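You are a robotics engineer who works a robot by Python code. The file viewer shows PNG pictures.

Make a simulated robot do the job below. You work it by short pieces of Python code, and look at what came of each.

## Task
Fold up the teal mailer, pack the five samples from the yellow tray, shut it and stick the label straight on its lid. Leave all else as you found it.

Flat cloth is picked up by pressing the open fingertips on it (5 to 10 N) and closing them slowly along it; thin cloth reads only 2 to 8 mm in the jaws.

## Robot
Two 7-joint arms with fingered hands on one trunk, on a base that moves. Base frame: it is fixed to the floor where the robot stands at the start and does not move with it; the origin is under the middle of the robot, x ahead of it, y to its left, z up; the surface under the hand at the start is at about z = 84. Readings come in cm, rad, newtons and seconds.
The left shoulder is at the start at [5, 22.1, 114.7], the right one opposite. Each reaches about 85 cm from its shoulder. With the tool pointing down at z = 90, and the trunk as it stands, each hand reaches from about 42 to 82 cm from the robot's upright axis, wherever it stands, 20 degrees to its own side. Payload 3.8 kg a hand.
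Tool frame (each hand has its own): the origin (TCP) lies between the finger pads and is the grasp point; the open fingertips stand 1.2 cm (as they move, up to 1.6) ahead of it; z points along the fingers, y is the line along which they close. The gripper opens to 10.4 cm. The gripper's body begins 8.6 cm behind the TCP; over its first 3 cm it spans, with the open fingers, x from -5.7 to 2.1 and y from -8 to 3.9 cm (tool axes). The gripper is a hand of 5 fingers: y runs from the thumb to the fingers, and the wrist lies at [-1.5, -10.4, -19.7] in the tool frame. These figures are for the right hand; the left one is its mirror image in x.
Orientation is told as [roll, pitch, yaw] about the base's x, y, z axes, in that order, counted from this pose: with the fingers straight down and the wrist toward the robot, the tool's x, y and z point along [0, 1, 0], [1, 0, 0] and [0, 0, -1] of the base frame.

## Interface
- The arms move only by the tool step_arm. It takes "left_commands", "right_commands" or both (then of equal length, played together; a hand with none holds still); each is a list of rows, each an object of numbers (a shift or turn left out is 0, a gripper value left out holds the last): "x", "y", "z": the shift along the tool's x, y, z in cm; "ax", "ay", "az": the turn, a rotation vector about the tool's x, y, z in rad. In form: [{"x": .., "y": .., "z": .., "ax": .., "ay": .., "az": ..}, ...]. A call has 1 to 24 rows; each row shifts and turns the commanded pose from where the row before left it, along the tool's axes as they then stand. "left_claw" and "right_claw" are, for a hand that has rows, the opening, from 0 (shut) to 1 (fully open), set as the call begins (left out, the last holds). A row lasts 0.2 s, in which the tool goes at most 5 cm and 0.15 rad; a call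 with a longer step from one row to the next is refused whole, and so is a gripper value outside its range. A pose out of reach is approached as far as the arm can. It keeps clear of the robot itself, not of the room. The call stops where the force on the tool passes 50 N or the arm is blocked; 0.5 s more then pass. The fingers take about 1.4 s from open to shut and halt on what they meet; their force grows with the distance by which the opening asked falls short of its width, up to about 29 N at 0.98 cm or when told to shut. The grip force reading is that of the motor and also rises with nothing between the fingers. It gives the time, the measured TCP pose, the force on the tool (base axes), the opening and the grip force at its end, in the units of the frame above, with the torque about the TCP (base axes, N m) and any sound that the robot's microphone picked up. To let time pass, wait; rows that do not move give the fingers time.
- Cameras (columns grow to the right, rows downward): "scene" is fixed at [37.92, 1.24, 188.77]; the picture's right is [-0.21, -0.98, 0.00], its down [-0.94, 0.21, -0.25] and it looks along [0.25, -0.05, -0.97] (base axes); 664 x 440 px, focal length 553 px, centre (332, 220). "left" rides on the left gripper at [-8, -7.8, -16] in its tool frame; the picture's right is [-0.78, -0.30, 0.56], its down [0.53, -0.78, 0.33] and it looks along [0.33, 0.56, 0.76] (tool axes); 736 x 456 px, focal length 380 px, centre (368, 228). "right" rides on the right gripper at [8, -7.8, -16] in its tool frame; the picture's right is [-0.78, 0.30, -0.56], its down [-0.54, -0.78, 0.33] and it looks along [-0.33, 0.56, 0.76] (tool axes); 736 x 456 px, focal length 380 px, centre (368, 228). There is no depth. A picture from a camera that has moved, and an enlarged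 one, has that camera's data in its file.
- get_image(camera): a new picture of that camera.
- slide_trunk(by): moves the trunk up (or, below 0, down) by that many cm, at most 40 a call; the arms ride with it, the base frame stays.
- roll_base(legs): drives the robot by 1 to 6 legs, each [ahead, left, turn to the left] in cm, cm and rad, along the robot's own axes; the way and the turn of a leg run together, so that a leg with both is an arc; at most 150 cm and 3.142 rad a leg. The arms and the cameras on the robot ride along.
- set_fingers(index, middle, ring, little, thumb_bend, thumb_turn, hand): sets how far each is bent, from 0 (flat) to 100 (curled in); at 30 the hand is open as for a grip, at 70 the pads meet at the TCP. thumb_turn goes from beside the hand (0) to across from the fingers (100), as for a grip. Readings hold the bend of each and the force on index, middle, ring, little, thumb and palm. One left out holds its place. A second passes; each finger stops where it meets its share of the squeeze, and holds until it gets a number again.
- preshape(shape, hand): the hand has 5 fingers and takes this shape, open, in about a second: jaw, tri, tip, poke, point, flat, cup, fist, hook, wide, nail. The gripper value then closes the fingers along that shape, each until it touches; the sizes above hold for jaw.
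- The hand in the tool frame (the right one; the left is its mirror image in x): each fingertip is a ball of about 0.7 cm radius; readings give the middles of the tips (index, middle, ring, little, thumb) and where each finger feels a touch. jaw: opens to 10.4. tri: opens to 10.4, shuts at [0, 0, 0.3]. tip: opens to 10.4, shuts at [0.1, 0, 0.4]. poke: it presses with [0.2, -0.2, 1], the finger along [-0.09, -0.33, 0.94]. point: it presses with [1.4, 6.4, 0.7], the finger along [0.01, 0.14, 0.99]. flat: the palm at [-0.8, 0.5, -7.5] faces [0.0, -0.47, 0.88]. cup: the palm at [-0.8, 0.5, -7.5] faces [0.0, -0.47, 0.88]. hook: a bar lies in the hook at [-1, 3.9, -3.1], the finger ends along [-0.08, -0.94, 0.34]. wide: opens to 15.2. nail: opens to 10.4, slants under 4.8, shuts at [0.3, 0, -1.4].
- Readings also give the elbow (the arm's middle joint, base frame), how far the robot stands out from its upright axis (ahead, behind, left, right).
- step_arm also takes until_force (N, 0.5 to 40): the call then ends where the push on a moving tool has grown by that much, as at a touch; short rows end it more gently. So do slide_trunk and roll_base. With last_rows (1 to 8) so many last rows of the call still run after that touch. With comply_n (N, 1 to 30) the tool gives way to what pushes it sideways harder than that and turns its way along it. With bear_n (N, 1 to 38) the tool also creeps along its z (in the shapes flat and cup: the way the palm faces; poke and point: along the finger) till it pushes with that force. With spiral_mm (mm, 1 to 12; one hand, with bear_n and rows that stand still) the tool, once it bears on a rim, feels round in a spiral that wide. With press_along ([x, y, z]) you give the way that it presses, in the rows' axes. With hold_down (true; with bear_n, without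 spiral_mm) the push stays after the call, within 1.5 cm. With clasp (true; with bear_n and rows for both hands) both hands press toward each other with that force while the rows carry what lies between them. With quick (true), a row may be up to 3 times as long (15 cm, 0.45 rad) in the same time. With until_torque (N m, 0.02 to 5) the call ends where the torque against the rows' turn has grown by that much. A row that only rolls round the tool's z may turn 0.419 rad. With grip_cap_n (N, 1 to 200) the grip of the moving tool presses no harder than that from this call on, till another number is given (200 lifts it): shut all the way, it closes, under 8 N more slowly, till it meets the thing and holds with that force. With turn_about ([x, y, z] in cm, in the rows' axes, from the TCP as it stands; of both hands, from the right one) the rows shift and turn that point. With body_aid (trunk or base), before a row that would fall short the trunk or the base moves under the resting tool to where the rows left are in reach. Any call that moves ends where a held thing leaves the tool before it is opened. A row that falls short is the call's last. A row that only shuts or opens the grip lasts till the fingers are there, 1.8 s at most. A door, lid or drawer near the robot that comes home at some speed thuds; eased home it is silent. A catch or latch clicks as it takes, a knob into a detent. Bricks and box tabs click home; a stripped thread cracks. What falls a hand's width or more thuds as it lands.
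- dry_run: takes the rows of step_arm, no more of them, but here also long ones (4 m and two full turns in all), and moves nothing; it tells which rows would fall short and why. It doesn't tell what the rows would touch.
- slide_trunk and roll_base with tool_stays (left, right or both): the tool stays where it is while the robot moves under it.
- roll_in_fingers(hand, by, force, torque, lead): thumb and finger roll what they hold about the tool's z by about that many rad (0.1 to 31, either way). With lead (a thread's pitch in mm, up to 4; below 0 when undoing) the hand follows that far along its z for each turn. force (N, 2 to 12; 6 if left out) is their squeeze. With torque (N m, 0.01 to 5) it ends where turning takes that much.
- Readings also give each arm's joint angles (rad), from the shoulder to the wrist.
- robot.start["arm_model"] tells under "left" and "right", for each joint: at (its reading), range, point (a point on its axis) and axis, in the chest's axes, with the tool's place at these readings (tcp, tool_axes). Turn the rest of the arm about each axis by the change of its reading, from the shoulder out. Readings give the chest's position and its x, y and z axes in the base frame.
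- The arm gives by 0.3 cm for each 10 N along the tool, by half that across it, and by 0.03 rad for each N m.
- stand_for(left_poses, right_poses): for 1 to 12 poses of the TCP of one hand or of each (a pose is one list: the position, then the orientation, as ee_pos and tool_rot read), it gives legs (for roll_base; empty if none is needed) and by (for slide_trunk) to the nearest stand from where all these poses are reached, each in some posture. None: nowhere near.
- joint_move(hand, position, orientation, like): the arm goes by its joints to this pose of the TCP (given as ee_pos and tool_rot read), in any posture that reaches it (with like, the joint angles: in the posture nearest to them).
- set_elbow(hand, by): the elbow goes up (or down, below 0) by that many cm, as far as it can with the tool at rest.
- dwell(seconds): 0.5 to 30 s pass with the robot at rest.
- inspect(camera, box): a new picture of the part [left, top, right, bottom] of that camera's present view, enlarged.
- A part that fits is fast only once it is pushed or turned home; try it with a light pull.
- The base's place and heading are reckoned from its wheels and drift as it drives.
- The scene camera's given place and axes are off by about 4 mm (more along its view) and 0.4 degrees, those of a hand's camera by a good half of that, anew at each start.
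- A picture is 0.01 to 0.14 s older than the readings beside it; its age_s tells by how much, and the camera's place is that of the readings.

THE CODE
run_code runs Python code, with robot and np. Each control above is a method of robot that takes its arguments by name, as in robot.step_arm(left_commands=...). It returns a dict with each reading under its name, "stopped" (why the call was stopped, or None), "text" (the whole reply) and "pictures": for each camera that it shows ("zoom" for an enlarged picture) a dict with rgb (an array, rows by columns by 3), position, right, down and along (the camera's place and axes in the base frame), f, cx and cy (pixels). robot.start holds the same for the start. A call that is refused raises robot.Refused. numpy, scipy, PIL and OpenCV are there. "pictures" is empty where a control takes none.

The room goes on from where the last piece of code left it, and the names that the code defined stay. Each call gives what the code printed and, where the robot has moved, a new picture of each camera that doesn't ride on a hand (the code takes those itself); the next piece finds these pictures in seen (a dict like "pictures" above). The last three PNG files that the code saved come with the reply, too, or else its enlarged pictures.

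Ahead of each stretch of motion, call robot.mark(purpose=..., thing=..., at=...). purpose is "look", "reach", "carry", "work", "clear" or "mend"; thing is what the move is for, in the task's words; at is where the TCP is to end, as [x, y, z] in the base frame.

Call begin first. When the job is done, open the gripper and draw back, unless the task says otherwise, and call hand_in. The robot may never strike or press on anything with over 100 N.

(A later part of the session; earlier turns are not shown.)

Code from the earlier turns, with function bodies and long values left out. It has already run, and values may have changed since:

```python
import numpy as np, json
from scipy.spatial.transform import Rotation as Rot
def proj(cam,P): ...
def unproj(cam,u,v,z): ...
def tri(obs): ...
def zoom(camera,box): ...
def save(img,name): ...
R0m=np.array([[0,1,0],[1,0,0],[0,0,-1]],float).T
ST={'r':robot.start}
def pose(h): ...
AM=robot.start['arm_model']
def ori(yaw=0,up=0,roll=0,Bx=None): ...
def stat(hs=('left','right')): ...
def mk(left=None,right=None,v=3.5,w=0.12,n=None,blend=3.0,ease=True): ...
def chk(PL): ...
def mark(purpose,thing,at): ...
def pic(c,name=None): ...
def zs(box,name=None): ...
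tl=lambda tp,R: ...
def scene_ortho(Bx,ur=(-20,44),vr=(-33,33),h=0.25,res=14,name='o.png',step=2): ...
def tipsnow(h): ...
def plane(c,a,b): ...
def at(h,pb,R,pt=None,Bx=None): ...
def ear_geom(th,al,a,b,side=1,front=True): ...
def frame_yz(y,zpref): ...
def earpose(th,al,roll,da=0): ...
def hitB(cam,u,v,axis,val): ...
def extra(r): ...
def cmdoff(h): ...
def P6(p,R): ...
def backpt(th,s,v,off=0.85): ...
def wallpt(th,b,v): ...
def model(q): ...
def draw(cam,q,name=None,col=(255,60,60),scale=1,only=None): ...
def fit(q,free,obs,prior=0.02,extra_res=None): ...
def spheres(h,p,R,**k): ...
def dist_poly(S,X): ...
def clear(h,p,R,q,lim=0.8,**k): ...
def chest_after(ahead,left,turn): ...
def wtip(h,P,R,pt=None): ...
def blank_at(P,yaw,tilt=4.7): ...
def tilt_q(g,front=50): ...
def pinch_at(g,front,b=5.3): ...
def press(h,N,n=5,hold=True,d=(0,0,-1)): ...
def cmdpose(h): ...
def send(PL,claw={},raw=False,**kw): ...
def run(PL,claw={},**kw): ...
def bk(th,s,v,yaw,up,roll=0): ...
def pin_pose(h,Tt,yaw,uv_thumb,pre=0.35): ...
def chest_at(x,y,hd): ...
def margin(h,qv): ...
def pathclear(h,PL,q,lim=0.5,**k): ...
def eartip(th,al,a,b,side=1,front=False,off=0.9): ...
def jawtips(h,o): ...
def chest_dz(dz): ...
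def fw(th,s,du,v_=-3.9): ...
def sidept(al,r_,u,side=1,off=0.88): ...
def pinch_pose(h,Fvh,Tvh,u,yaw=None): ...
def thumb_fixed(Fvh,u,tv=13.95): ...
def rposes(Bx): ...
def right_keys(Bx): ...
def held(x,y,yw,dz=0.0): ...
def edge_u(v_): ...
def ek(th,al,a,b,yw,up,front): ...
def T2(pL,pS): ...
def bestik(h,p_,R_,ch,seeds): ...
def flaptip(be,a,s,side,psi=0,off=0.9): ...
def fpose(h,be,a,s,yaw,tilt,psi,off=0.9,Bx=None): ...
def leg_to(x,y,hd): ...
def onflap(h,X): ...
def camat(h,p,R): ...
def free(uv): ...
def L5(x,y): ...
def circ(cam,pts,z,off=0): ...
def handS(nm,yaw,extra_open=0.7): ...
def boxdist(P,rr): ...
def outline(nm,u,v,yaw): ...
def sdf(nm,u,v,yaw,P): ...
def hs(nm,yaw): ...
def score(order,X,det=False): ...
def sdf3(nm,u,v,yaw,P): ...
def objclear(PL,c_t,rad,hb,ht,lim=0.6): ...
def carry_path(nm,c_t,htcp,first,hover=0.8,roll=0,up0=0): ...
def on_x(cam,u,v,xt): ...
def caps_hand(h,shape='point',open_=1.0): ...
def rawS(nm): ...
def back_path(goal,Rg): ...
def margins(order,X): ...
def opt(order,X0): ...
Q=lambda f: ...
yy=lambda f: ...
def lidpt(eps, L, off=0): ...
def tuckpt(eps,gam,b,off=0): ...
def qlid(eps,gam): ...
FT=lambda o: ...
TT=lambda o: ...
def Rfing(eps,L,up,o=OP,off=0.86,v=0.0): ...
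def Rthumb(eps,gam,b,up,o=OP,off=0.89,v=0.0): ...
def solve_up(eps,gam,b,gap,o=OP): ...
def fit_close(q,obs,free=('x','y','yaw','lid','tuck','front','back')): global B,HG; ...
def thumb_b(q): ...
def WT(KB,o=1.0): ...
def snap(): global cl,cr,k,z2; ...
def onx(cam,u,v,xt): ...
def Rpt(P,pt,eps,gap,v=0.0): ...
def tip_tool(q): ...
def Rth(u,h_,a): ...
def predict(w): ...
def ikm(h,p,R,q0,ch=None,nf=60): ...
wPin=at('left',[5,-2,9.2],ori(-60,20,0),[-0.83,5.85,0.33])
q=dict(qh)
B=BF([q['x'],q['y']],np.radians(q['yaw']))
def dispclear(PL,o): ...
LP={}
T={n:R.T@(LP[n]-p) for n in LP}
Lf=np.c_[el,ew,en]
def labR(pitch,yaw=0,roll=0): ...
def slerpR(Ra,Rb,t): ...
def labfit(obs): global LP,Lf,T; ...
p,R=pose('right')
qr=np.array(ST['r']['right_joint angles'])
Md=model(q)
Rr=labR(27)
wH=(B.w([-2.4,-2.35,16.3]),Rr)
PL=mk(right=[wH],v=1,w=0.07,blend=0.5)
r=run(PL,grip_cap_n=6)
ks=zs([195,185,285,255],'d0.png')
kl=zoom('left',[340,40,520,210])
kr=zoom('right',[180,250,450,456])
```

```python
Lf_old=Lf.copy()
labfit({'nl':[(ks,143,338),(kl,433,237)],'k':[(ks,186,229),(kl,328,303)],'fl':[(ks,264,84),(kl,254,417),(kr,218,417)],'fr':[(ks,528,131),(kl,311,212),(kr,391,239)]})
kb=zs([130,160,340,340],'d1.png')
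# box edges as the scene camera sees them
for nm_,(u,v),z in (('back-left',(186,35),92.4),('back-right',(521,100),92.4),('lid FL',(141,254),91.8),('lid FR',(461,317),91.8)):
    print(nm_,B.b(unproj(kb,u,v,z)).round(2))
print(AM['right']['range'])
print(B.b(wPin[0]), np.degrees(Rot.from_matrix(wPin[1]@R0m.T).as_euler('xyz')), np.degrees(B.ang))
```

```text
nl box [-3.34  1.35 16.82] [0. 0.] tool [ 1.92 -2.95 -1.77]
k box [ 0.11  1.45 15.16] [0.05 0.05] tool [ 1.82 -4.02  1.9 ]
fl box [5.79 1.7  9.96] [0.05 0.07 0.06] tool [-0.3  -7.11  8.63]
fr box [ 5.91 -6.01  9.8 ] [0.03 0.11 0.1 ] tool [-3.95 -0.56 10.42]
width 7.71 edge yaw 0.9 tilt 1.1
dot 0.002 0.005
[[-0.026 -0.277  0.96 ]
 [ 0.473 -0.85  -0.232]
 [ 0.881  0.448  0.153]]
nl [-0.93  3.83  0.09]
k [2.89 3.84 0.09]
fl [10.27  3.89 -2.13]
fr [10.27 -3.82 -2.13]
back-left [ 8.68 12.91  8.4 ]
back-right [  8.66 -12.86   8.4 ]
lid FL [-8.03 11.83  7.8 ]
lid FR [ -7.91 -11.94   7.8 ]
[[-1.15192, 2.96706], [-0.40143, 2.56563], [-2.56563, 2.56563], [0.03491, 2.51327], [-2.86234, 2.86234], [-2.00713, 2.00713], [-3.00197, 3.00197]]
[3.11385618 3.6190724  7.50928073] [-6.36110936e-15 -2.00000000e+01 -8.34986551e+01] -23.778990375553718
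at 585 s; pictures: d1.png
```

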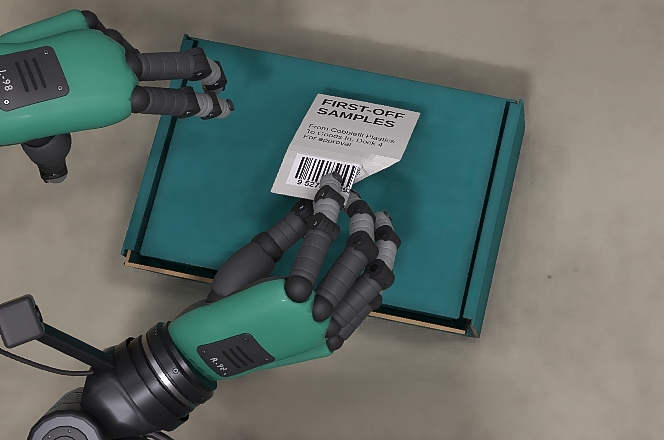

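```python
print(set(c[3] for c in caps_hand('left',shape='tri')))
Rr=labR(27,yaw=-0.2)
wR1=(B.w([-2.6,-2.2,14.8]),Rr); wR2=(B.w([-3.55,-2.05,12.4]),Rr); wR3=(B.w([-9,-2.05,13.6]),Rr)
def hh(wl,wr,ol=1.0,orr=0.0,sl='tri',sr='jaw'):
    Sl,rl,nl=spheres('left',*wl,shape=sl,open_=ol); Sr,rr,nr=spheres('right',*wr,shape=sr,open_=orr)
    D=np.linalg.norm(Sl[:,None]-Sr[None],axis=2)-rl[:,None]-rr[None]; i,j=np.unravel_index(D.argmin(),D.shape)
    return round(float(D.min()),1),nl[i],nr[j]
MID=np.array([0,5.83,0.32])
ql=np.array(ST['r']['left_joint angles'])
for yw in (-60,-70,-80,-90,-100):
    for up in (10,20,30):
        Rl=ori(yw,up); wl=at('left',[4.2,-2.05,9.05],Rl,MID)
        x,e=ikm('left',*wl,ql)
        print(yw,up,round(e,2),round(margin('left',x),2),hh(wl,wR2),hh(wl,wR3,orr=0.3),clear('left',*wl,q,0.8,shape='tri',open_=1.0))
print(chk(mk(right=[wR1,wR2,wR3],v=1,w=0.05,blend=0.5)))
```

```text
{'thumb', 'cam', 'finger', 'palm', 'fist', 'wrist'}
-60 10 0.0 0.99 (2.9, np.str_('cam'), np.str_('cam')) (6.7, np.str_('cam'), np.str_('cam')) {'thumb-lid': -0.6, 'finger-lid': -0.1}
-60 20 0.0 1.06 (-0.3, np.str_('cam'), np.str_('cam')) (4.7, np.str_('cam'), np.str_('cam')) {'thumb-lid': -1.1, 'finger-lid': -0.1}
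-60 30 0.0 1.03 (-0.7, np.str_('cam'), np.str_('cam')) (4.5, np.str_('cam'), np.str_('cam')) {'thumb-lid': -1.2, 'finger-lid': -0.1, 'fist-lid': 0.4}
-70 10 0.0 0.91 (3.5, np.str_('cam'), np.str_('cam')) (8.1, np.str_('cam'), np.str_('cam')) {'thumb-lid': -0.7, 'finger-lid': -0.1}
-70 20 0.0 0.94 (1.5, np.str_('cam'), np.str_('cam')) (6.9, np.str_('cam'), np.str_('cam')) {'thumb-lid': -1.0, 'finger-lid': -0.1}
-70 30 0.0 0.93 (1.8, np.str_('cam'), np.str_('cam')) (7.1, np.str_('cam'), np.str_('cam')) {'thumb-lid': -1.2, 'finger-lid': -0.1, 'fist-lid': 0.3}
-80 10 0.0 0.76 (4.7, np.str_('finger'), np.str_('finger')) (10.0, np.str_('finger'), np.str_('thumb')) {'thumb-lid': -0.8, 'finger-lid': -0.1}
-80 20 0.0 0.76 (4.7, np.str_('cam'), np.str_('cam')) (9.8, np.str_('finger'), np.str_('thumb')) {'thumb-lid': -1.0, 'finger-lid': -0.1}
-80 30 0.0 0.73 (4.7, np.str_('finger'), np.str_('thumb')) (9.8, np.str_('finger'), np.str_('thumb')) {'fist-back': 0.4, 'thumb-lid': -1.1, 'finger-lid': -0.1, 'fist-lid': 0.3}
-90 10 0.0 0.57 (4.9, np.str_('finger'), np.str_('finger')) (10.3, np.str_('finger'), np.str_('thumb')) {'thumb-lid': -0.9, 'finger-lid': -0.1}
-90 20 0.01 0.45 (5.1, np.str_('finger'), np.str_('thumb')) (10.3, np.str_('finger'), np.str_('thumb')) {'thumb-lid': -1.1, 'finger-lid': -0.1}
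-90 30 0.22 0.23 (5.2, np.str_('finger'), np.str_('thumb')) (10.3, np.str_('finger'), np.str_('thumb')) {'fist-back': 0.3, 'thumb-lid': -1.0, 'finger-lid': -0.1, 'fist-lid': 0.3, 'thumb-dL': 0.7}
-100 10 1.35 0.18 (5.2, np.str_('finger'), np.str_('finger')) (10.6, np.str_('finger'), np.str_('thumb')) {'thumb-lid': -0.8, 'finger-lid': -0.1}
-100 20 2.05 0.17 (5.3, np.str_('finger'), np.str_('thumb')) (10.7, np.str_('finger'), np.str_('thumb')) {'thumb-lid': -1.2, 'finger-lid': -0.1}
-100 30 2.85 0.17 (5.4, np.str_('finger'), np.str_('thumb')) (10.8, np.str_('finger'), np.str_('thumb')) {'thumb-back': 0.5, 'fist-back': 0.3, 'thumb-lid': -1.1, 'finger-lid': -0.1, 'fist-lid': 0.2, 'thumb-dL': 0.8}
DRY: right hand would fall short: row 10, 11 (row 10: the arm would meet the robot's body; short by 0.6 cm and 0.0 rad; no clear posture reaches the last pose from here; it does with the base 7.1 cm ahead and 7.1 to the left; it does with the tool turned by [0.14, 0.07, 0.209] rad about the base axes; with body_aid the robot looks for a place from which the rows are in reach)
False
at 585 s; pictures: scene
```

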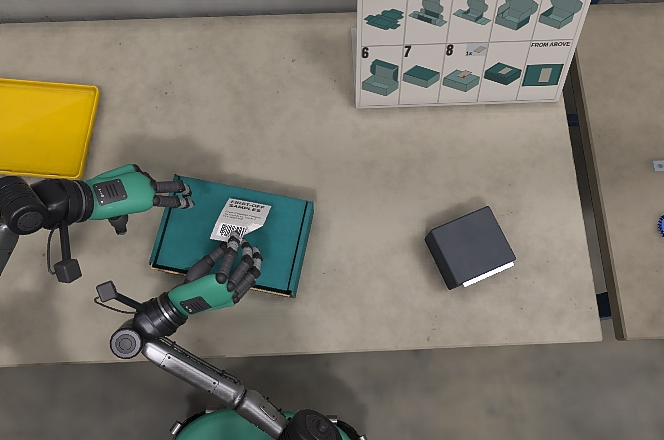

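```python
RL=ori(-80,0); TIP=np.array([0,0,0.45])
wLpin=at('left',[3.75,-2.05,9.05],RL,TIP); wLh=at('left',[3.9,-2.05,12.3],RL,TIP)
Rnat=ori(0,50,0)
wR3=(B.w([-8.5,-2.6,13.6]),slerpR(Rr,Rnat,0.25)); wR4=(B.w([-14,-8,16]),Rnat)
print('R path',chk(mk(right=[wR1,wR2,wR3,wR4],v=1.5,w=0.1,blend=0.5)))
x,e=ikm('left',*wLpin,ql); print(e,margin('left',x),hh(wLpin,wR2,ol=0.33),hh(wLh,wR2,ol=0.33),clear('left',*wLpin,q,0.8,shape='tri',open_=0.33))
pl,Rl0=pose('left')
WL=[(B.w([3.5,4.5,16.0]),slerpR(Rl0,RL,0.7)),wLh]
PL=mk(left=WL,right=[wR1,wR2],v=1.6,w=0.06,blend=1.0)
n=len(PL['left']); print(n)
for i in range(n): print(i,B.b(PL['left'][i][0]).round(1),B.b(PL['right'][i][0]).round(1),hh(PL['left'][i],PL['right'][i],ol=max(0.33,1-0.14*i)))
print(chk(PL))
```

```text
R path True
0.000636897622738035 0.6791705182845684 (5.0, np.str_('thumb'), np.str_('finger')) (5.4, np.str_('thumb'), np.str_('finger')) {'thumb-lid': 0.2, 'finger-lid': 0.0}
12
0 [-0.8 10.7 17. ] [-2.5 -2.4 16.1] (5.9, np.str_('cam'), np.str_('cam'))
1 [-0.   9.6 16.9] [-2.5 -2.4 15.7] (6.3, np.str_('cam'), np.str_('cam'))
2 [ 0.8  8.4 16.7] [-2.6 -2.3 15.3] (6.0, np.str_('finger'), np.str_('thumb'))
3 [ 1.5  7.3 16.5] [-2.6 -2.2 15. ] (5.8, np.str_('finger'), np.str_('thumb'))
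4 [ 2.3  6.2 16.3] [-2.7 -2.2 14.6] (5.7, np.str_('finger'), np.str_('thumb'))
5 [ 3.1  5.1 16.1] [-2.8 -2.2 14.3] (5.7, np.str_('finger'), np.str_('thumb'))
6 [ 3.5  3.8 15.7] [-2.9 -2.1 13.9] (5.5, np.str_('finger'), np.str_('finger'))
7 [ 3.6  2.5 15. ] [-3.1 -2.1 13.6] (5.0, np.str_('finger'), np.str_('finger'))
8 [ 3.7  1.2 14.4] [-3.2 -2.1 13.3] (4.8, np.str_('finger'), np.str_('finger'))
9 [ 3.8 -0.1 13.7] [-3.3 -2.1 12.9] (4.8, np.str_('finger'), np.str_('finger'))
10 [ 3.9 -1.4 13.1] [-3.5 -2.1 12.6] (5.2, np.str_('finger'), np.str_('finger'))
11 [ 3.9 -2.  12.7] [-3.5 -2.  12.4] (5.4, np.str_('thumb'), np.str_('finger'))
True
at 585 s; pictures: scene
```

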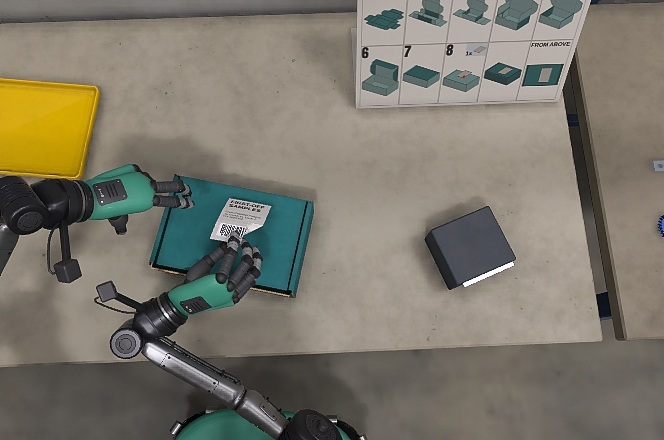

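```python
mark('carry','label',wR2[0])
PL=mk(left=[(B.w([3.4,5.5,15.3]),RL)],right=[wR1,wR2],v=0.8,w=0.06,blend=1.0)
r=run(PL,claw={'left':0.33},until_force=6)
stat(); print(r['right_fingertips'], r['left_fingertips'])
ks=zs([195,185,285,255],'d0.png')
kl=pic('left','l0.png')
kr=zoom('right',[180,250,450,456]); save(kr['rgb'],'r1.png')
```

```text
> right_touch: [[0.43, -0.11, 0.14], [-0.71, 0.46, 0.18], -, -, [-0.15, 0.21, 0.16]]
left n 11 err [0.06 0.26 0.07] 0.006
right n 11 err [ 0.14  0.1  -0.06] 0.006
L tcp [68.91 16.6  99.37] box [ 3.35  5.76 15.37] rpy [  -0.2   -0.3 -103.6] F [-0.7, -0.4, 0.4] w 3.46 ff [0.0, 0.0, 0.1, 0.0, 0.1, 0.1] q [1.48, 0.31, -0.84, 0.91, 1.53, -1.59, -1.01]
R tcp [59.59 12.33 96.34] box [-3.46 -1.9  12.34] rpy [  69.   -31.6 -116.8] F [-0.3, 0.2, -0.3] w 0.0 ff [4.4, 3.6, 0.1, 0.0, 8.9, 0.0] q [0.78, -0.24, -1.09, 1.24, 1.87, 2.02, -0.87]
[[0.82, 0.19, 0.31], [-1.05, 0.55, 0.28], [-2.67, 2.52, -0.08], [-4.2, 2.7, -1.11], [-0.25, -0.17, 0.06]] [[-0.9, 2.37, 0.36], [0.91, 2.42, 0.42], [2.53, -0.71, -5.68], [3.73, -0.9, -6.29], [0.08, -2.46, 0.34]]
at 590 s; pictures: scene, d0.png, l0.png, r1.png
```

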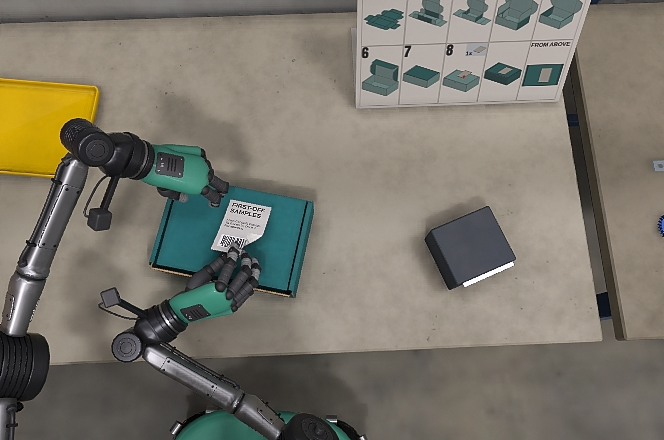

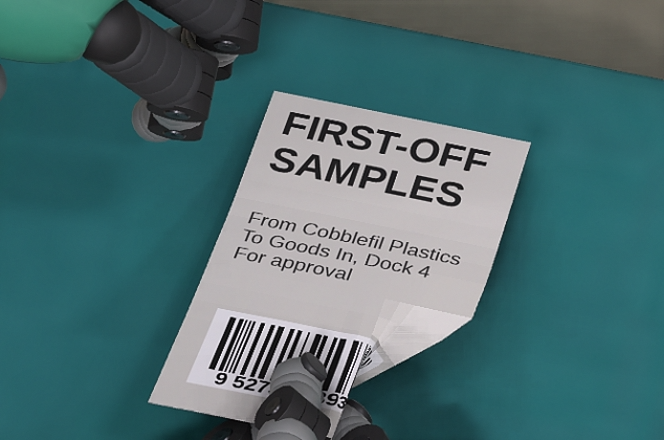

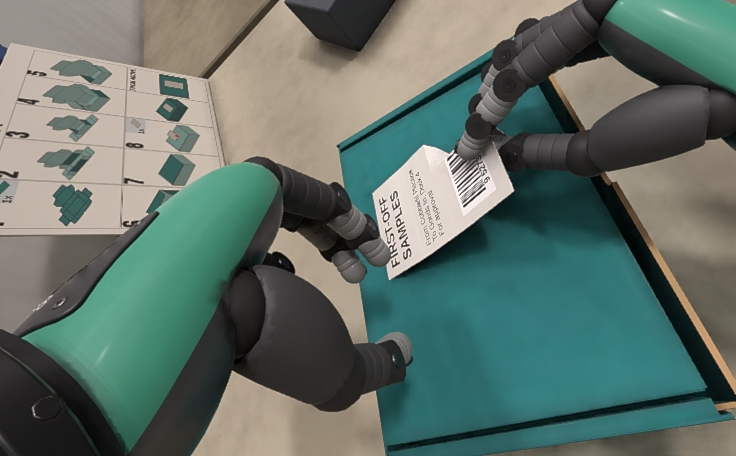

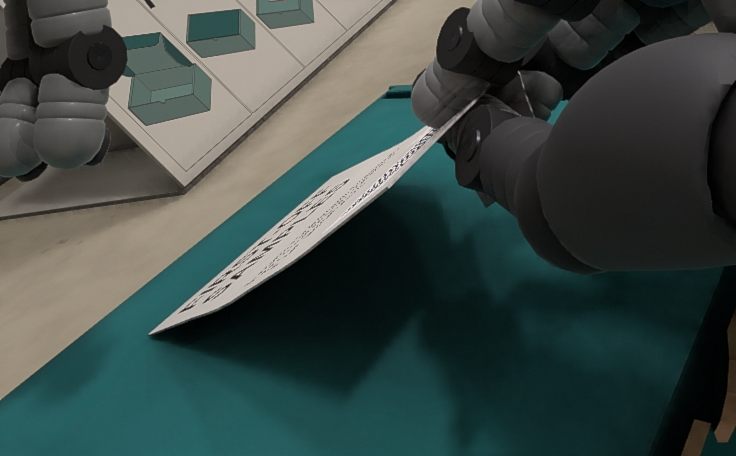

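```python
a=B.b(unproj(ks,275,91,92.45)); b=B.b(unproj(ks,531,142,92.45)); print(a.round(2),b.round(2),np.linalg.norm(a-b).round(2),'yaw',(np.degrees(np.arctan2(*(a-b)[[1,0]]))-90).round(2))
a=B.b(unproj(ks,263,2,92.5)); b=B.b(unproj(ks,660,78,92.5)); print('hinge',a.round(2),b.round(2),(np.degrees(np.arctan2(*(a-b)[[1,0]]))-90).round(2))
for n,o in {'fl':[(ks,275,91),(kl,388,279),(kr,149,334)],'fr':[(ks,531,142),(kl,372,192),(kr,332,176)],'nl':[(ks,149,402),(kl,514,189)]}.items():
    X,e=tri(o); print(n,B.b(X).round(2),np.round(e,2))
```

```text
[5.99 1.68 8.45] [ 5.96 -5.91  8.45] 7.6 yaw -0.25
hinge [8.53 2.67 8.5 ] [ 8.56 -9.15  8.5 ] 0.11
fl [6.15 1.84 8.08] [0.08 0.03 0.09]
fr [ 6.07 -5.84  8.13] [0.03 0.12 0.14]
nl [-4.43  1.82 12.83] [0.12 0.12]
at 590 s; pictures: none, as the robot has not moved
```

```python
TIP=np.array([0,0,0.38])
w1=at('left',[3.9,-2.1,12.0],RL,TIP); w2=at('left',[3.9,-2.1,10.4],RL,TIP)
mark('reach','label',w2[0])
r=run(mk(left=[w1,w2],v=1.6,w=0.06,blend=1.5))
mark('work','label',at('left',[3.9,-2.1,9.0],RL,TIP)[0])
r=press('left',4,n=8)
stat(); print(r['left_touch'], r['left_fingertips'], r['right_fingertips'])
ks=zs([195,185,285,255],'d0.png')
kl=pic('left','l0.png')
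kr=zoom('right',[180,250,450,456]); save(kr['rgb'],'r1.png')
```

```text
> right_touch: [[0.41, -0.07, 0.13], [-0.74, 0.4, 0.16], -, -, [-0.15, 0.22, 0.2]]
left n 8 err [ 0.01 -0.13 -0.02] 0.005
  > left_mean force: [0.1, 0.0, 0.22]
  > left_touch: [[-1.3, 2.49, 1.18], [0.89, 2.18, 1.22], -, -, [-0.34, -2.79, 1.18]]
  > right_mean force: [0.35, -0.08, -0.1]
  > right_touch: [[0.38, -0.13, 0.22], [-0.79, 0.46, 0.19], -, -, [-0.07, 0.24, 0.17]]
left n 8 err [-0.16  0.03 -1.22] 0.0
L tcp [66.1   9.08 93.54] box [ 3.81 -2.25  9.54] rpy [ 2.000e-01  1.000e-01 -1.037e+02] F [0.0, 1.1, 1.9] w 3.45 ff [0.9, 0.8, 0.0, 0.0, 1.4, 0.0] q [1.4, 0.17, -0.88, 0.89, 1.45, -1.45, -0.97]
R tcp [59.59 12.32 96.33] box [-3.46 -1.91 12.33] rpy [  69.1  -31.6 -116.8] F [0.3, -0.7, -0.6] w 0.0 ff [4.0, 3.6, 0.1, 0.1, 8.8, 0.0] q [0.78, -0.24, -1.09, 1.24, 1.87, 2.02, -0.87]
[[-1.3, 2.49, 1.18], [0.89, 2.18, 1.22], None, None, [-0.34, -2.79, 1.18]] [[-0.9, 2.37, 0.36], [0.91, 2.42, 0.42], [2.53, -0.71, -5.68], [3.73, -0.9, -6.29], [0.08, -2.46, 0.34]] [[0.82, 0.19, 0.31], [-1.05, 0.55, 0.28], [-2.67, 2.52, -0.08], [-4.2, 2.7, -1.11], [-0.25, -0.17, 0.06]]
at 593 s; pictures: scene, d0.png, l0.png, r1.png
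```

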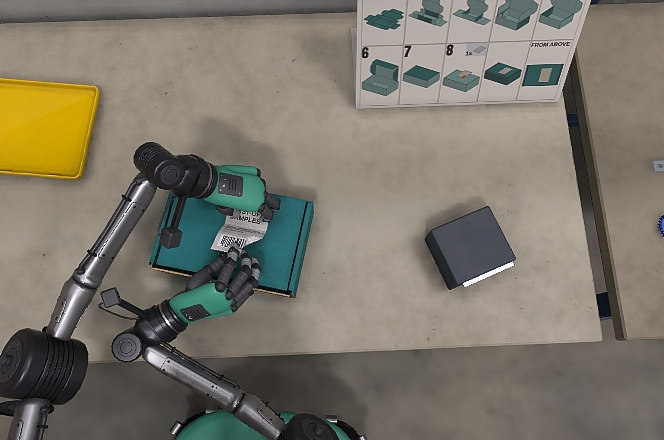

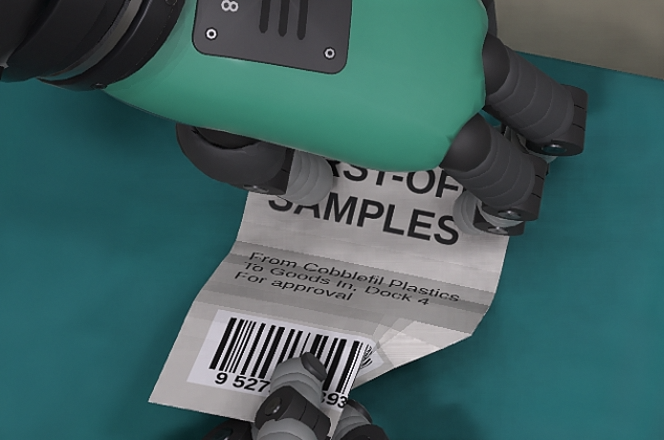

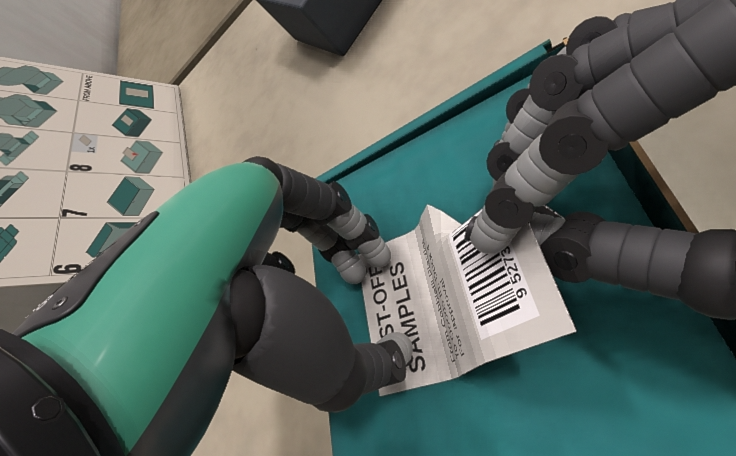

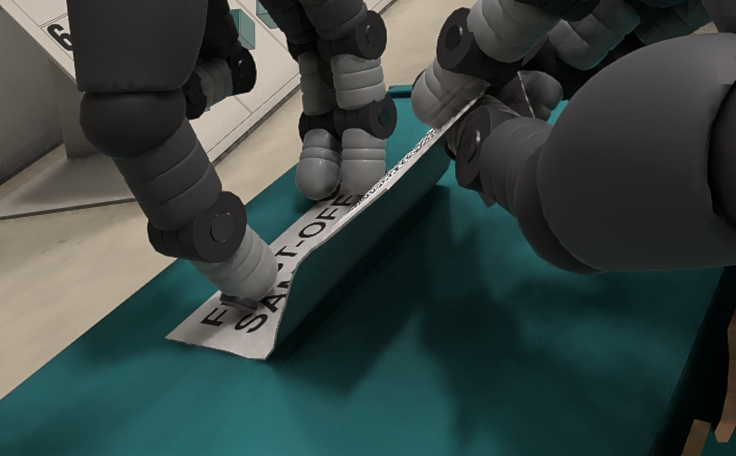

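```python
p,R=pose('right')
mark('clear','label',p)
r=send({'right':[(p,R)]*4},claw={'right':0.4})
stat(); print(r['right_fingertips'],r['right_shape'])
ks=zs([195,185,285,255],'d0.png')
kl=pic('left','l0.png')
kr=zoom('right',[180,250,450,456]); save(kr['rgb'],'r1.png')
```

```text
> left_mean force: [-0.41, 0.41, 4.1]
  > left_touch: [-, [0.71, 2.3, 1.18], -, -, [-0.39, -2.8, 1.33]]
  > right_mean force: [0.21, -0.06, -0.27]
right n 4 err [-0.01  0.06  0.04] 0.004
L tcp [66.1   9.08 93.62] box [ 3.81 -2.25  9.62] rpy [ 2.000e-01  1.000e-01 -1.038e+02] F [-0.4, -0.4, 2.4] w 3.2 ff [0.0, 1.6, 0.0, 0.1, 1.2, 0.0] q [1.4, 0.17, -0.88, 0.89, 1.44, -1.45, -0.97]
R tcp [59.58 12.38 96.37] box [-3.49 -1.86 12.37] rpy [  69.2  -31.5 -117. ] F [-0.1, 0.2, -0.9] w 4.42 ff [0.1, 0.1, 0.0, 0.0, 0.0, 0.0] q [0.78, -0.24, -1.09, 1.24, 1.87, 2.02, -0.87]
[[0.55, 2.86, 0.37], [-1.08, 2.84, 0.36], [-2.73, 3.02, -0.08], [-4.16, 3.79, -1.21], [0.19, -3.07, 0.26]] jaw
at 596 s; pictures: scene, d0.png, l0.png, r1.png
```

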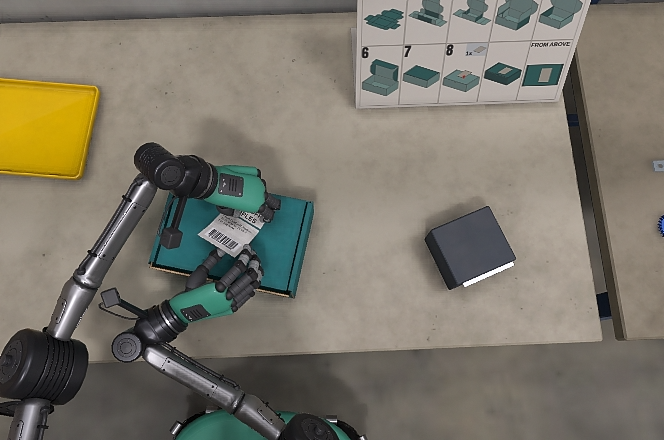

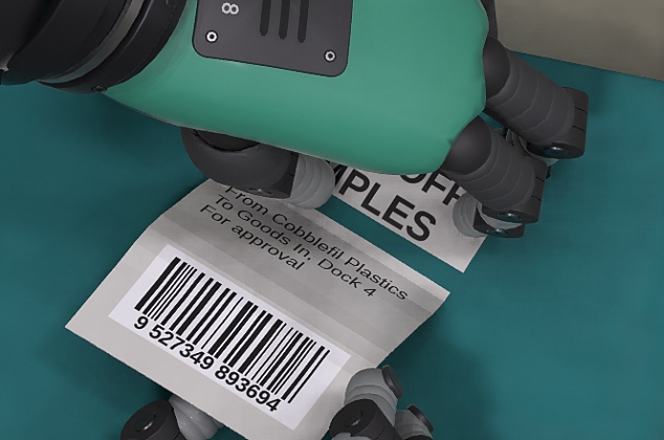

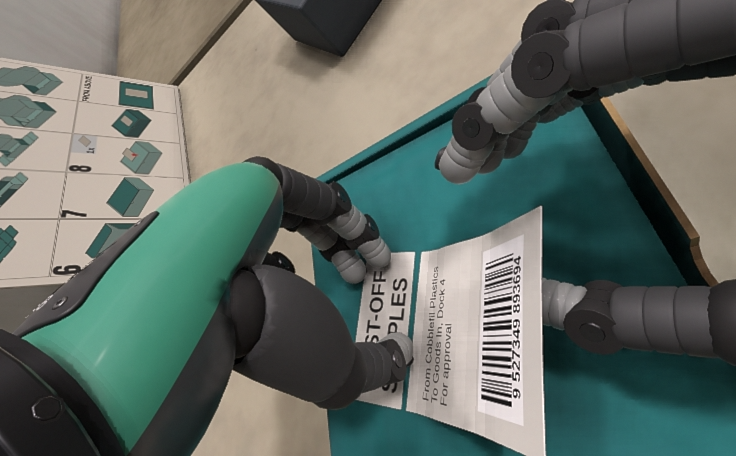

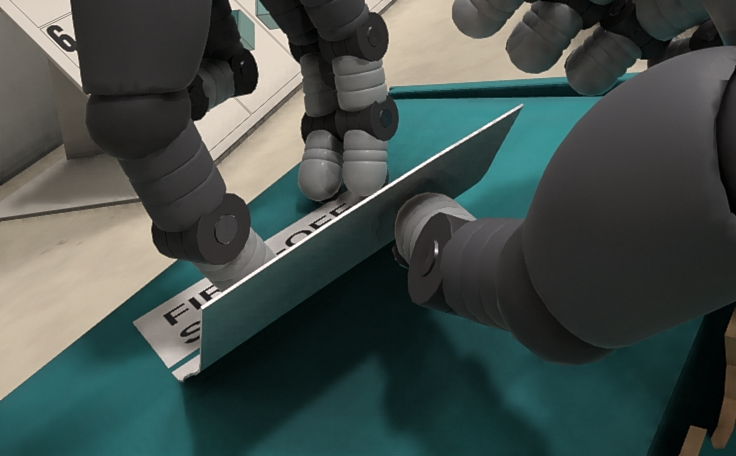

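```python
kl=zoom('left',[320,180,620,456]); save(kl['rgb'],'l0.png')
kr=zoom('right',[205,280,375,440]); save(kr['rgb'],'r1.png')
kr2=zoom('right',[195,385,255,430]); save(kr2['rgb'],'r2.png')
print(ST['r']['text'][-1800:])
```

```text
clock: 595.7
left_ee_pos: [66.1, 9.08, 93.62]
left_tool_rot: [0.004, 0.002, -1.811]
left_force: [-0.4, -0.4, 2.4]
left_mean force: [-0.41, 0.41, 4.1]
left_still pressing with: 4
left_moment: [-0.02, 0.05, 0.05]
left_gripper_width: 3.2
left_grasp_force: 0.2
left_shape: tri
left_bend: [57.0, 56.0, 95.0, 96.0, 59.0, 100.0]
left_finger forces: [0.0, 1.6, 0.0, 0.1, 1.2, 0.0]
left_fingertips: [[-0.9, 2.37, 0.36], [0.93, 2.44, 0.43], [2.53, -0.71, -5.68], [3.73, -0.9, -6.29], [-0.04, -2.47, 0.41]]
left_touch: [-, [0.71, 2.3, 1.18], -, -, [-0.39, -2.8, 1.33]]
left_joint angles: [1.4, 0.169, -0.885, 0.888, 1.445, -1.447, -0.967]
left_elbow: [46.12, 40.33, 107.08]
right_ee_pos: [59.58, 12.38, 96.37]
right_tool_rot: [1.207, -0.549, -2.042]
right_force: [-0.1, 0.2, -0.9]
right_mean force: [0.21, -0.06, -0.27]
right_moment: [0.0, 0.0, -0.01]
right_gripper_width: 4.42
right_grasp_force: 0.0
right_shape: jaw
right_bend: [54.0, 54.0, 52.0, 48.0, 51.0, 100.0]
right_finger forces: [0.1, 0.1, 0.0, 0.0, 0.0, 0.0]
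right_fingertips: [[0.55, 2.86, 0.37], [-1.08, 2.84, 0.36], [-2.73, 3.02, -0.08], [-4.16, 3.79, -1.21], [0.19, -3.07, 0.26]]
right_joint angles: [0.78, -0.243, -1.091, 1.239, 1.868, 2.016, -0.867]
right_elbow: [25.37, 7.97, 93.02]
right joints allow a turn about the tool's z of: [0.0, -2.443]
trunk travel left (down, up): [-22.2, 23.4]
robot x, y, heading: [6.77, 26.62, -0.285]
stands out: [67.9, 38.9, 34.3, 33.2]
chest position: [8.15, 26.06, 114.97]
chest axes: [[0.9488, -0.281, -0.1441], [0.2839, 0.9588, -0.0003], [0.1382, -0.0407, 0.9896]]
at 596 s; pictures: l0.png, r1.png, r2.png
```

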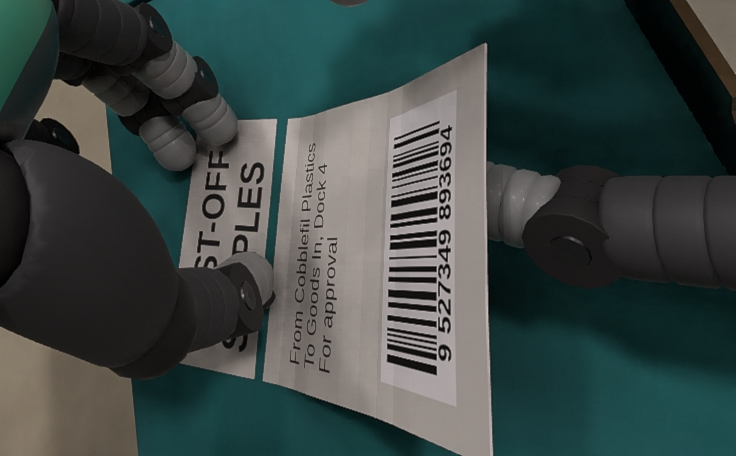

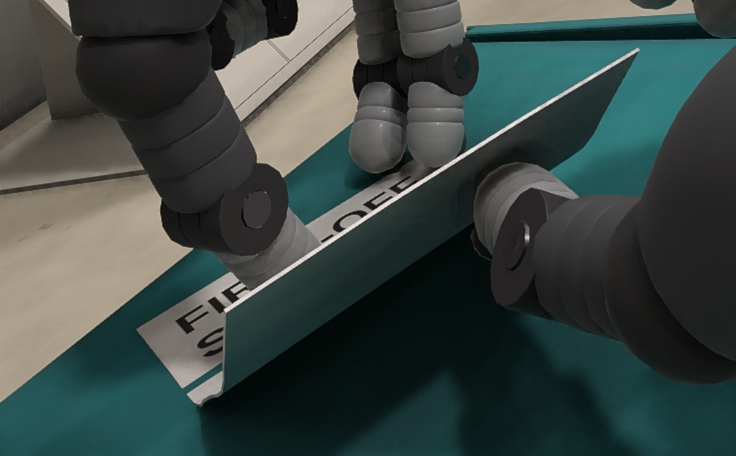

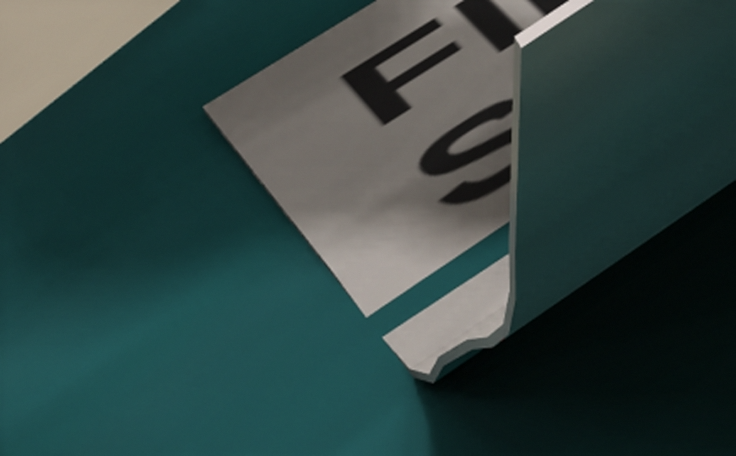

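```python
def TT(o):
    X,e=tri(o); return B.b(X).round(2),np.round(e,2)
nr=tri([(kl,486,44),(kr,638,49)])[0]; nl=tri([(ks,66,327),(kr,227,312)])[0]
print('nr',TT([(kl,486,44),(kr,638,49)]),'nl',TT([(ks,66,327),(kr,227,312)]),np.linalg.norm(nr-nl))
print('fl',B.b(unproj(kr,136,329,92.42)).round(2), 'stripe L',TT([(kl,254,379),(kr,182,388)]),'stripe R',TT([(kl,277,119),(ks,464,273)]))
p,R=pose('right'); th=p+R@np.array(ST['r']['right_fingertips'][4]); print('thumb',B.b(th).round(2))
d=B.b(nl)-B.b(nr); print('near edge yaw',np.degrees(np.arctan2(d[1],d[0]))-90,'tilt',np.degrees(np.arcsin(d[2]/np.linalg.norm(d))),'mid',((B.b(nl)+B.b(nr))/2).round(2))
pl,Rl_=pose('left')
for i in (0,1,4): print('L tip',i,B.b(pl+Rl_@np.array(ST['r']['left_fingertips'][i])).round(2))
kb=zs([130,160,340,340],'d1.png')
```

```text
nr (array([-5.01, -2.12, 12.41]), array([0.14, 0.14])) nl (array([-2.49,  4.89, 12.36]), array([0.26, 0.26])) 7.443912650708704
fl [6.74 1.85 8.42] stripe L (array([4.26, 2.72, 8.1 ]), array([0., 0.])) stripe R (array([ 1.9 , -4.8 ,  7.69]), array([0.06, 0.06]))
thumb [-3.03  0.78 10.84]
near edge yaw -19.794189364447902 tilt -0.3532636234866554 mid [-3.75  1.39 12.38]
L tip 0 [ 3.33 -4.74  9.25]
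L tip 1 [ 5.15 -4.49  9.19]
L tip 4 [3.34 0.17 9.21]
at 596 s; pictures: d1.png
```

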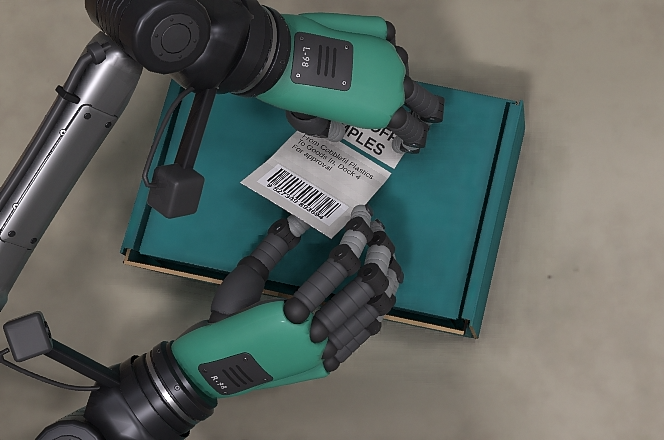

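```python
p,R=pose('right')
Bv=lambda d: B.w(d)-B.w([0,0,0])
tgt=p+Bv([-0.45,-2.5,0.0])
mark('mend','label',tgt)
r=run(mk(right=[(p+Bv([-0.3,-1.25,0]),R),(tgt,R)],v=0.5,blend=0.5,ease=False),until_force=4)
stat()
ks=zs([195,185,285,255],'d0.png')
kl=zoom('left',[320,180,620,456]); save(kl['rgb'],'l0.png')
kr=zoom('right',[180,250,450,456]); save(kr['rgb'],'r1.png')
```

```text
> left_touch: [-, -, -, -, [-0.35, -2.46, 1.25]]
right n 6 err [-0.13 -0.27 -0.01] 0.003
L tcp [66.11  9.05 93.38] box [ 3.83 -2.28  9.38] rpy [   0.5    0.  -103.8] F [-0.4, 1.6, 4.3] w 3.39 ff [0.0, 0.1, 0.0, 0.1, 4.4, 0.0] q [1.4, 0.17, -0.88, 0.89, 1.44, -1.44, -0.97]
R tcp [58.03 10.   96.36] box [-3.95 -4.66 12.36] rpy [  69.   -31.4 -116.8] F [0.0, -0.2, -0.5] w 4.19 ff [0.0, 0.0, 0.1, 0.0, 0.0, 0.0] q [0.74, -0.15, -1.09, 1.38, 1.85, 2.02, -0.91]
at 598 s; pictures: scene, d0.png, l0.png, r1.png
```

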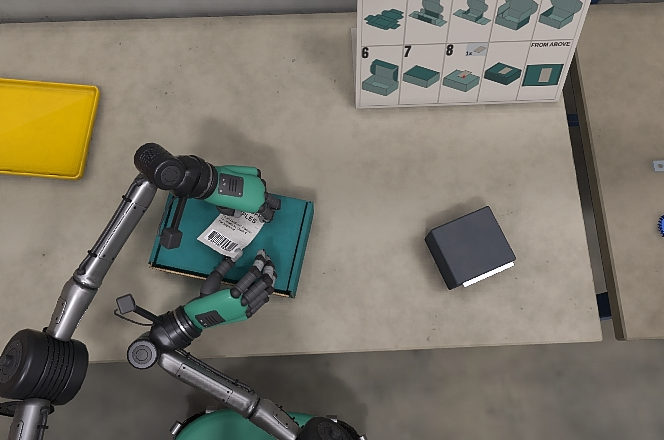

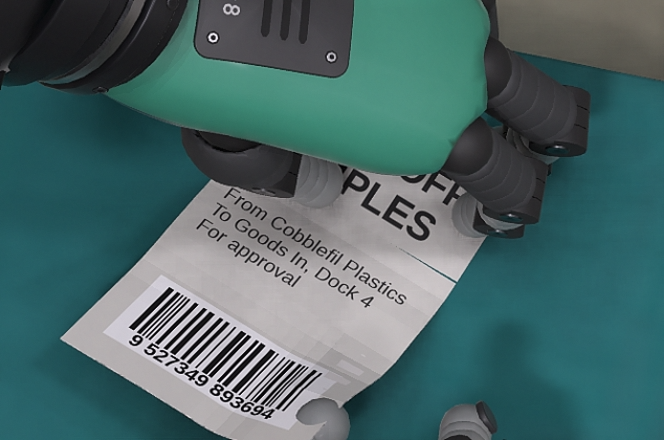

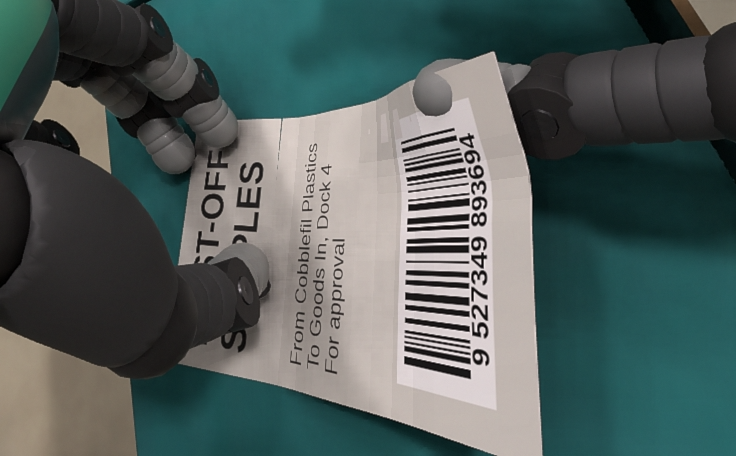

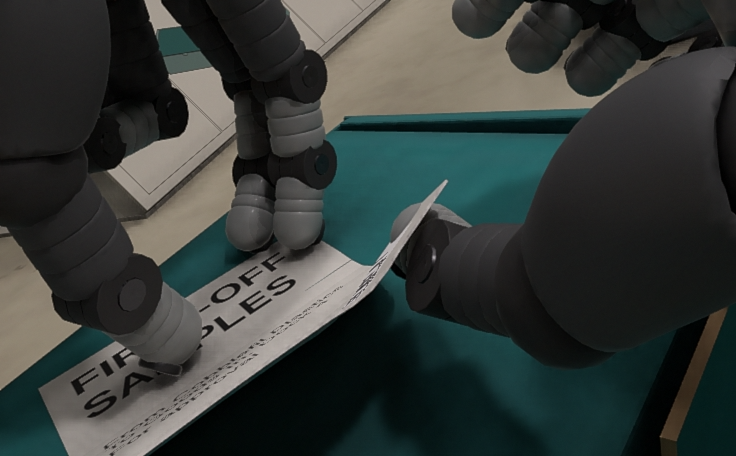

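```python
r=ST['r']; pl,Rl_=pose('left'); p,R=pose('right')
for i in (0,1,4): print('L tip',i,r['left_fingertips'][i],B.b(pl+Rl_@np.array(r['left_fingertips'][i])).round(2))
for i in range(5): print('R tip',i,r['right_fingertips'][i],B.b(p+R@np.array(r['right_fingertips'][i])).round(2))
print([l for l in r['text'].split('\n') if 'press' in l or 'mean' in l])
ks=zs([185,195,275,275],'d0.png')
kl=zoom('left',[300,130,700,456]); save(kl['rgb'],'l0.png')
kr=pic('right','r1.png')
```

```text
L tip 0 [-0.87, 2.22, 0.28] [ 3.36 -4.61  9.09]
L tip 1 [0.96, 2.33, 0.26] [ 5.18 -4.4   9.13]
L tip 4 [-0.07, -2.18, 0.2] [ 3.38 -0.14  9.18]
R tip 0 [0.55, 2.86, 0.37] [-3.53 -6.93 14.18]
R tip 1 [-1.08, 2.84, 0.36] [-4.16 -7.67 12.87]
R tip 2 [-2.84, 2.92, 0.01] [-5.16 -8.48 11.61]
R tip 3 [-4.26, 3.04, -1.25] [-6.87 -8.95 10.93]
R tip 4 [0.01, -2.85, 0.37] [-3.47 -2.32 10.77]
['left_still pressing with: 4']
at 598 s; pictures: d0.png, l0.png, r1.png
```

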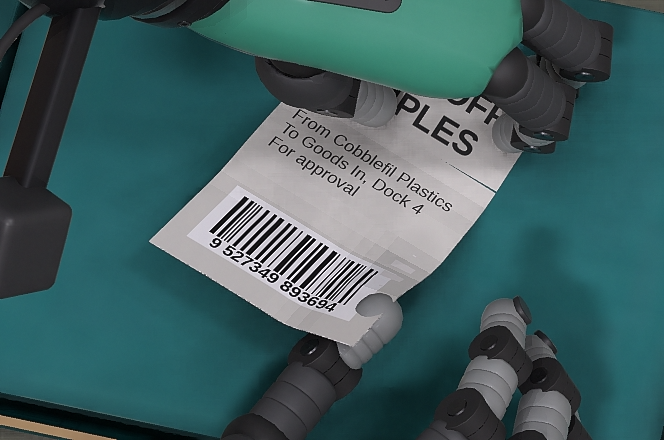

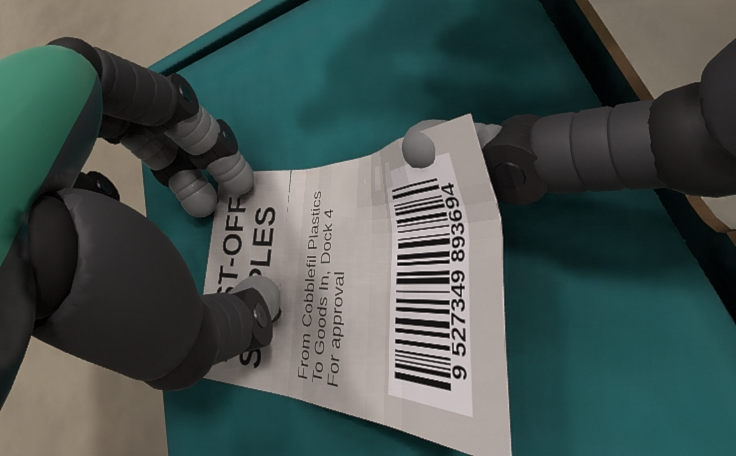

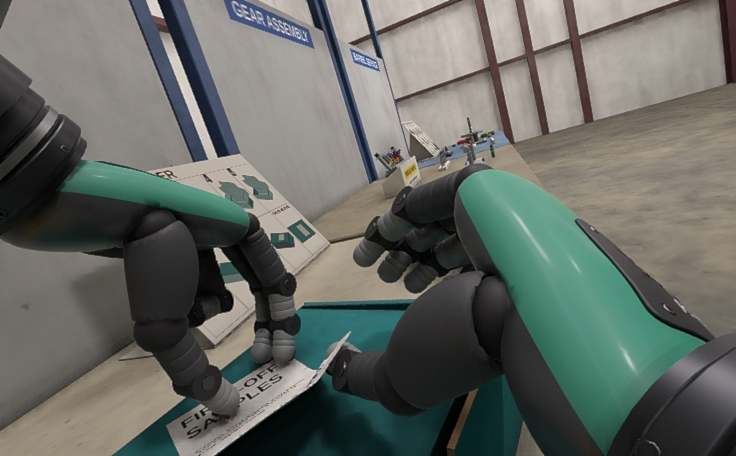

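```python
kr=zoom('right',[230,310,400,440]); save(kr['rgb'],'r1.png')
P_={}
for n,o in {'nr':[(ks,349,346),(kl,471,114)],'hinge':[(ks,283,322),(kl,502,216)],'k_r':[(ks,432,270),(kl,372,156)]}.items():
    X,e=tri(o); P_[n]=X; print(n,B.b(X).round(2),np.round(e,2),np.round(proj(kr,X),0))
th=p+R@np.array(r['right_fingertips'][4]); print(np.round(proj(kr,th)),np.round(proj(ks,th)),np.round(proj(kl,th)))
for z in (93.5,94,94.5): print('nl',B.b(unproj(ks,149,241,z)).round(2), np.linalg.norm(unproj(ks,149,241,z)-P_['hinge']).round(2))
print(np.linalg.norm(P_['nr']-P_['hinge']))
```

```text
nr [-5.03 -2.04 11.94] [0.1 0.1] [508.  74.]
hinge [-4.62  0.36 11.1 ] [0.16 0.16] [394. 255.]
k_r [-1.61 -3.4   8.71] [0.11 0.11] [437. 207.]
[452. 137.] [375. 310.] [416. 144.]
nl [-2.51  5.58  9.5 ] 5.86
nl [-2.59  5.44 10.  ] 5.58
nl [-2.68  5.29 10.5 ] 5.33
2.580445913176545
at 598 s; pictures: r1.png
```

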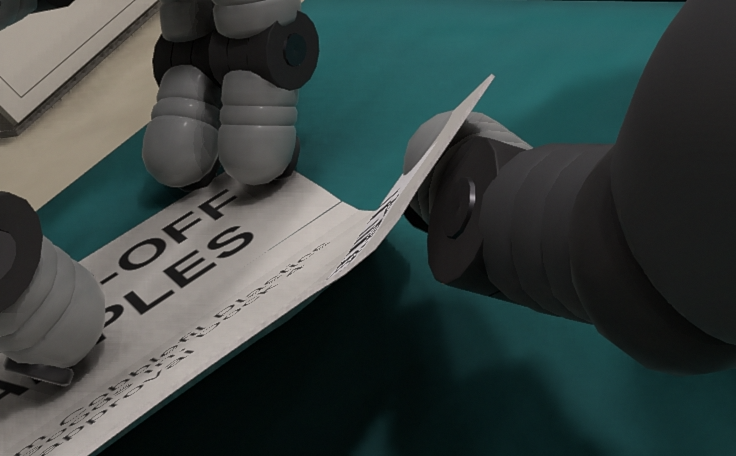

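```python
ks=zs([195,205,265,255],'d0.png')
kl=zoom('left',[370,240,600,450]); save(kl['rgb'],'l0.png')
print(B.b(kl['position']).round(1),B.b(kr['position']).round(1))
```

```text
[-5.5  3.9 25.3] [-15.4   9.8  19.5]
at 598 s; pictures: d0.png, l0.png
```

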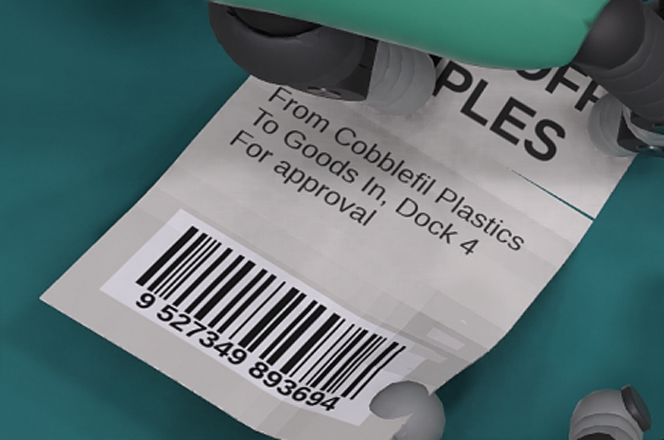

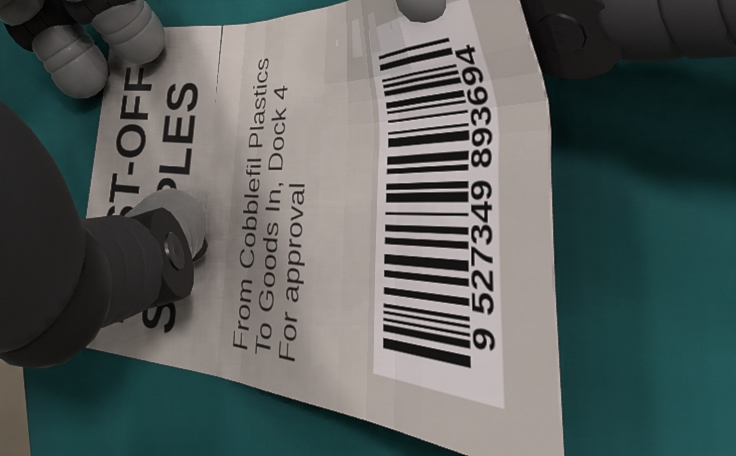

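```python
F={'crease R':[(ks,595,219),(kl,222,25)],'S centre':[(ks,541,139),(kl,183,93)],'From F top':[(ks,279,88),(kl,233,349)],'For F bottom':[(ks,230,144),(kl,296,361)],'l bottom':[(ks,364,227),(kl,305,185)],'rect TL':[(ks,181,209),(kl,373,374)],'rect BL':[(ks,99,292),(kl,504,408)],'bar1 top':[(ks,191,226),(kl,383,349)],'bar1 bot':[(ks,136,283),(kl,471,368)]}
for n,o in F.items(): print(n,*TT(o))
```

```text
crease R [ 1.68 -4.63  7.6 ] [0.01 0.01]
S centre [ 3.04 -3.2   7.85] [0.01 0.01]
From F top [3.24 2.55 7.42] [0.13 0.13]
For F bottom [1.74 3.09 7.83] [0.06 0.06]
l bottom [ 0.49 -0.13  8.12] [0.02 0.02]
rect TL [0.12 3.61 8.24] [0.05 0.05]
rect BL [-2.14  4.49  9.3 ] [0.02 0.02]
bar1 top [-0.25  3.25  8.45] [0.02 0.02]
bar1 bot [-1.8   3.84  9.15] [0.03 0.03]
at 598 s; pictures: none, as the robot has not moved
```

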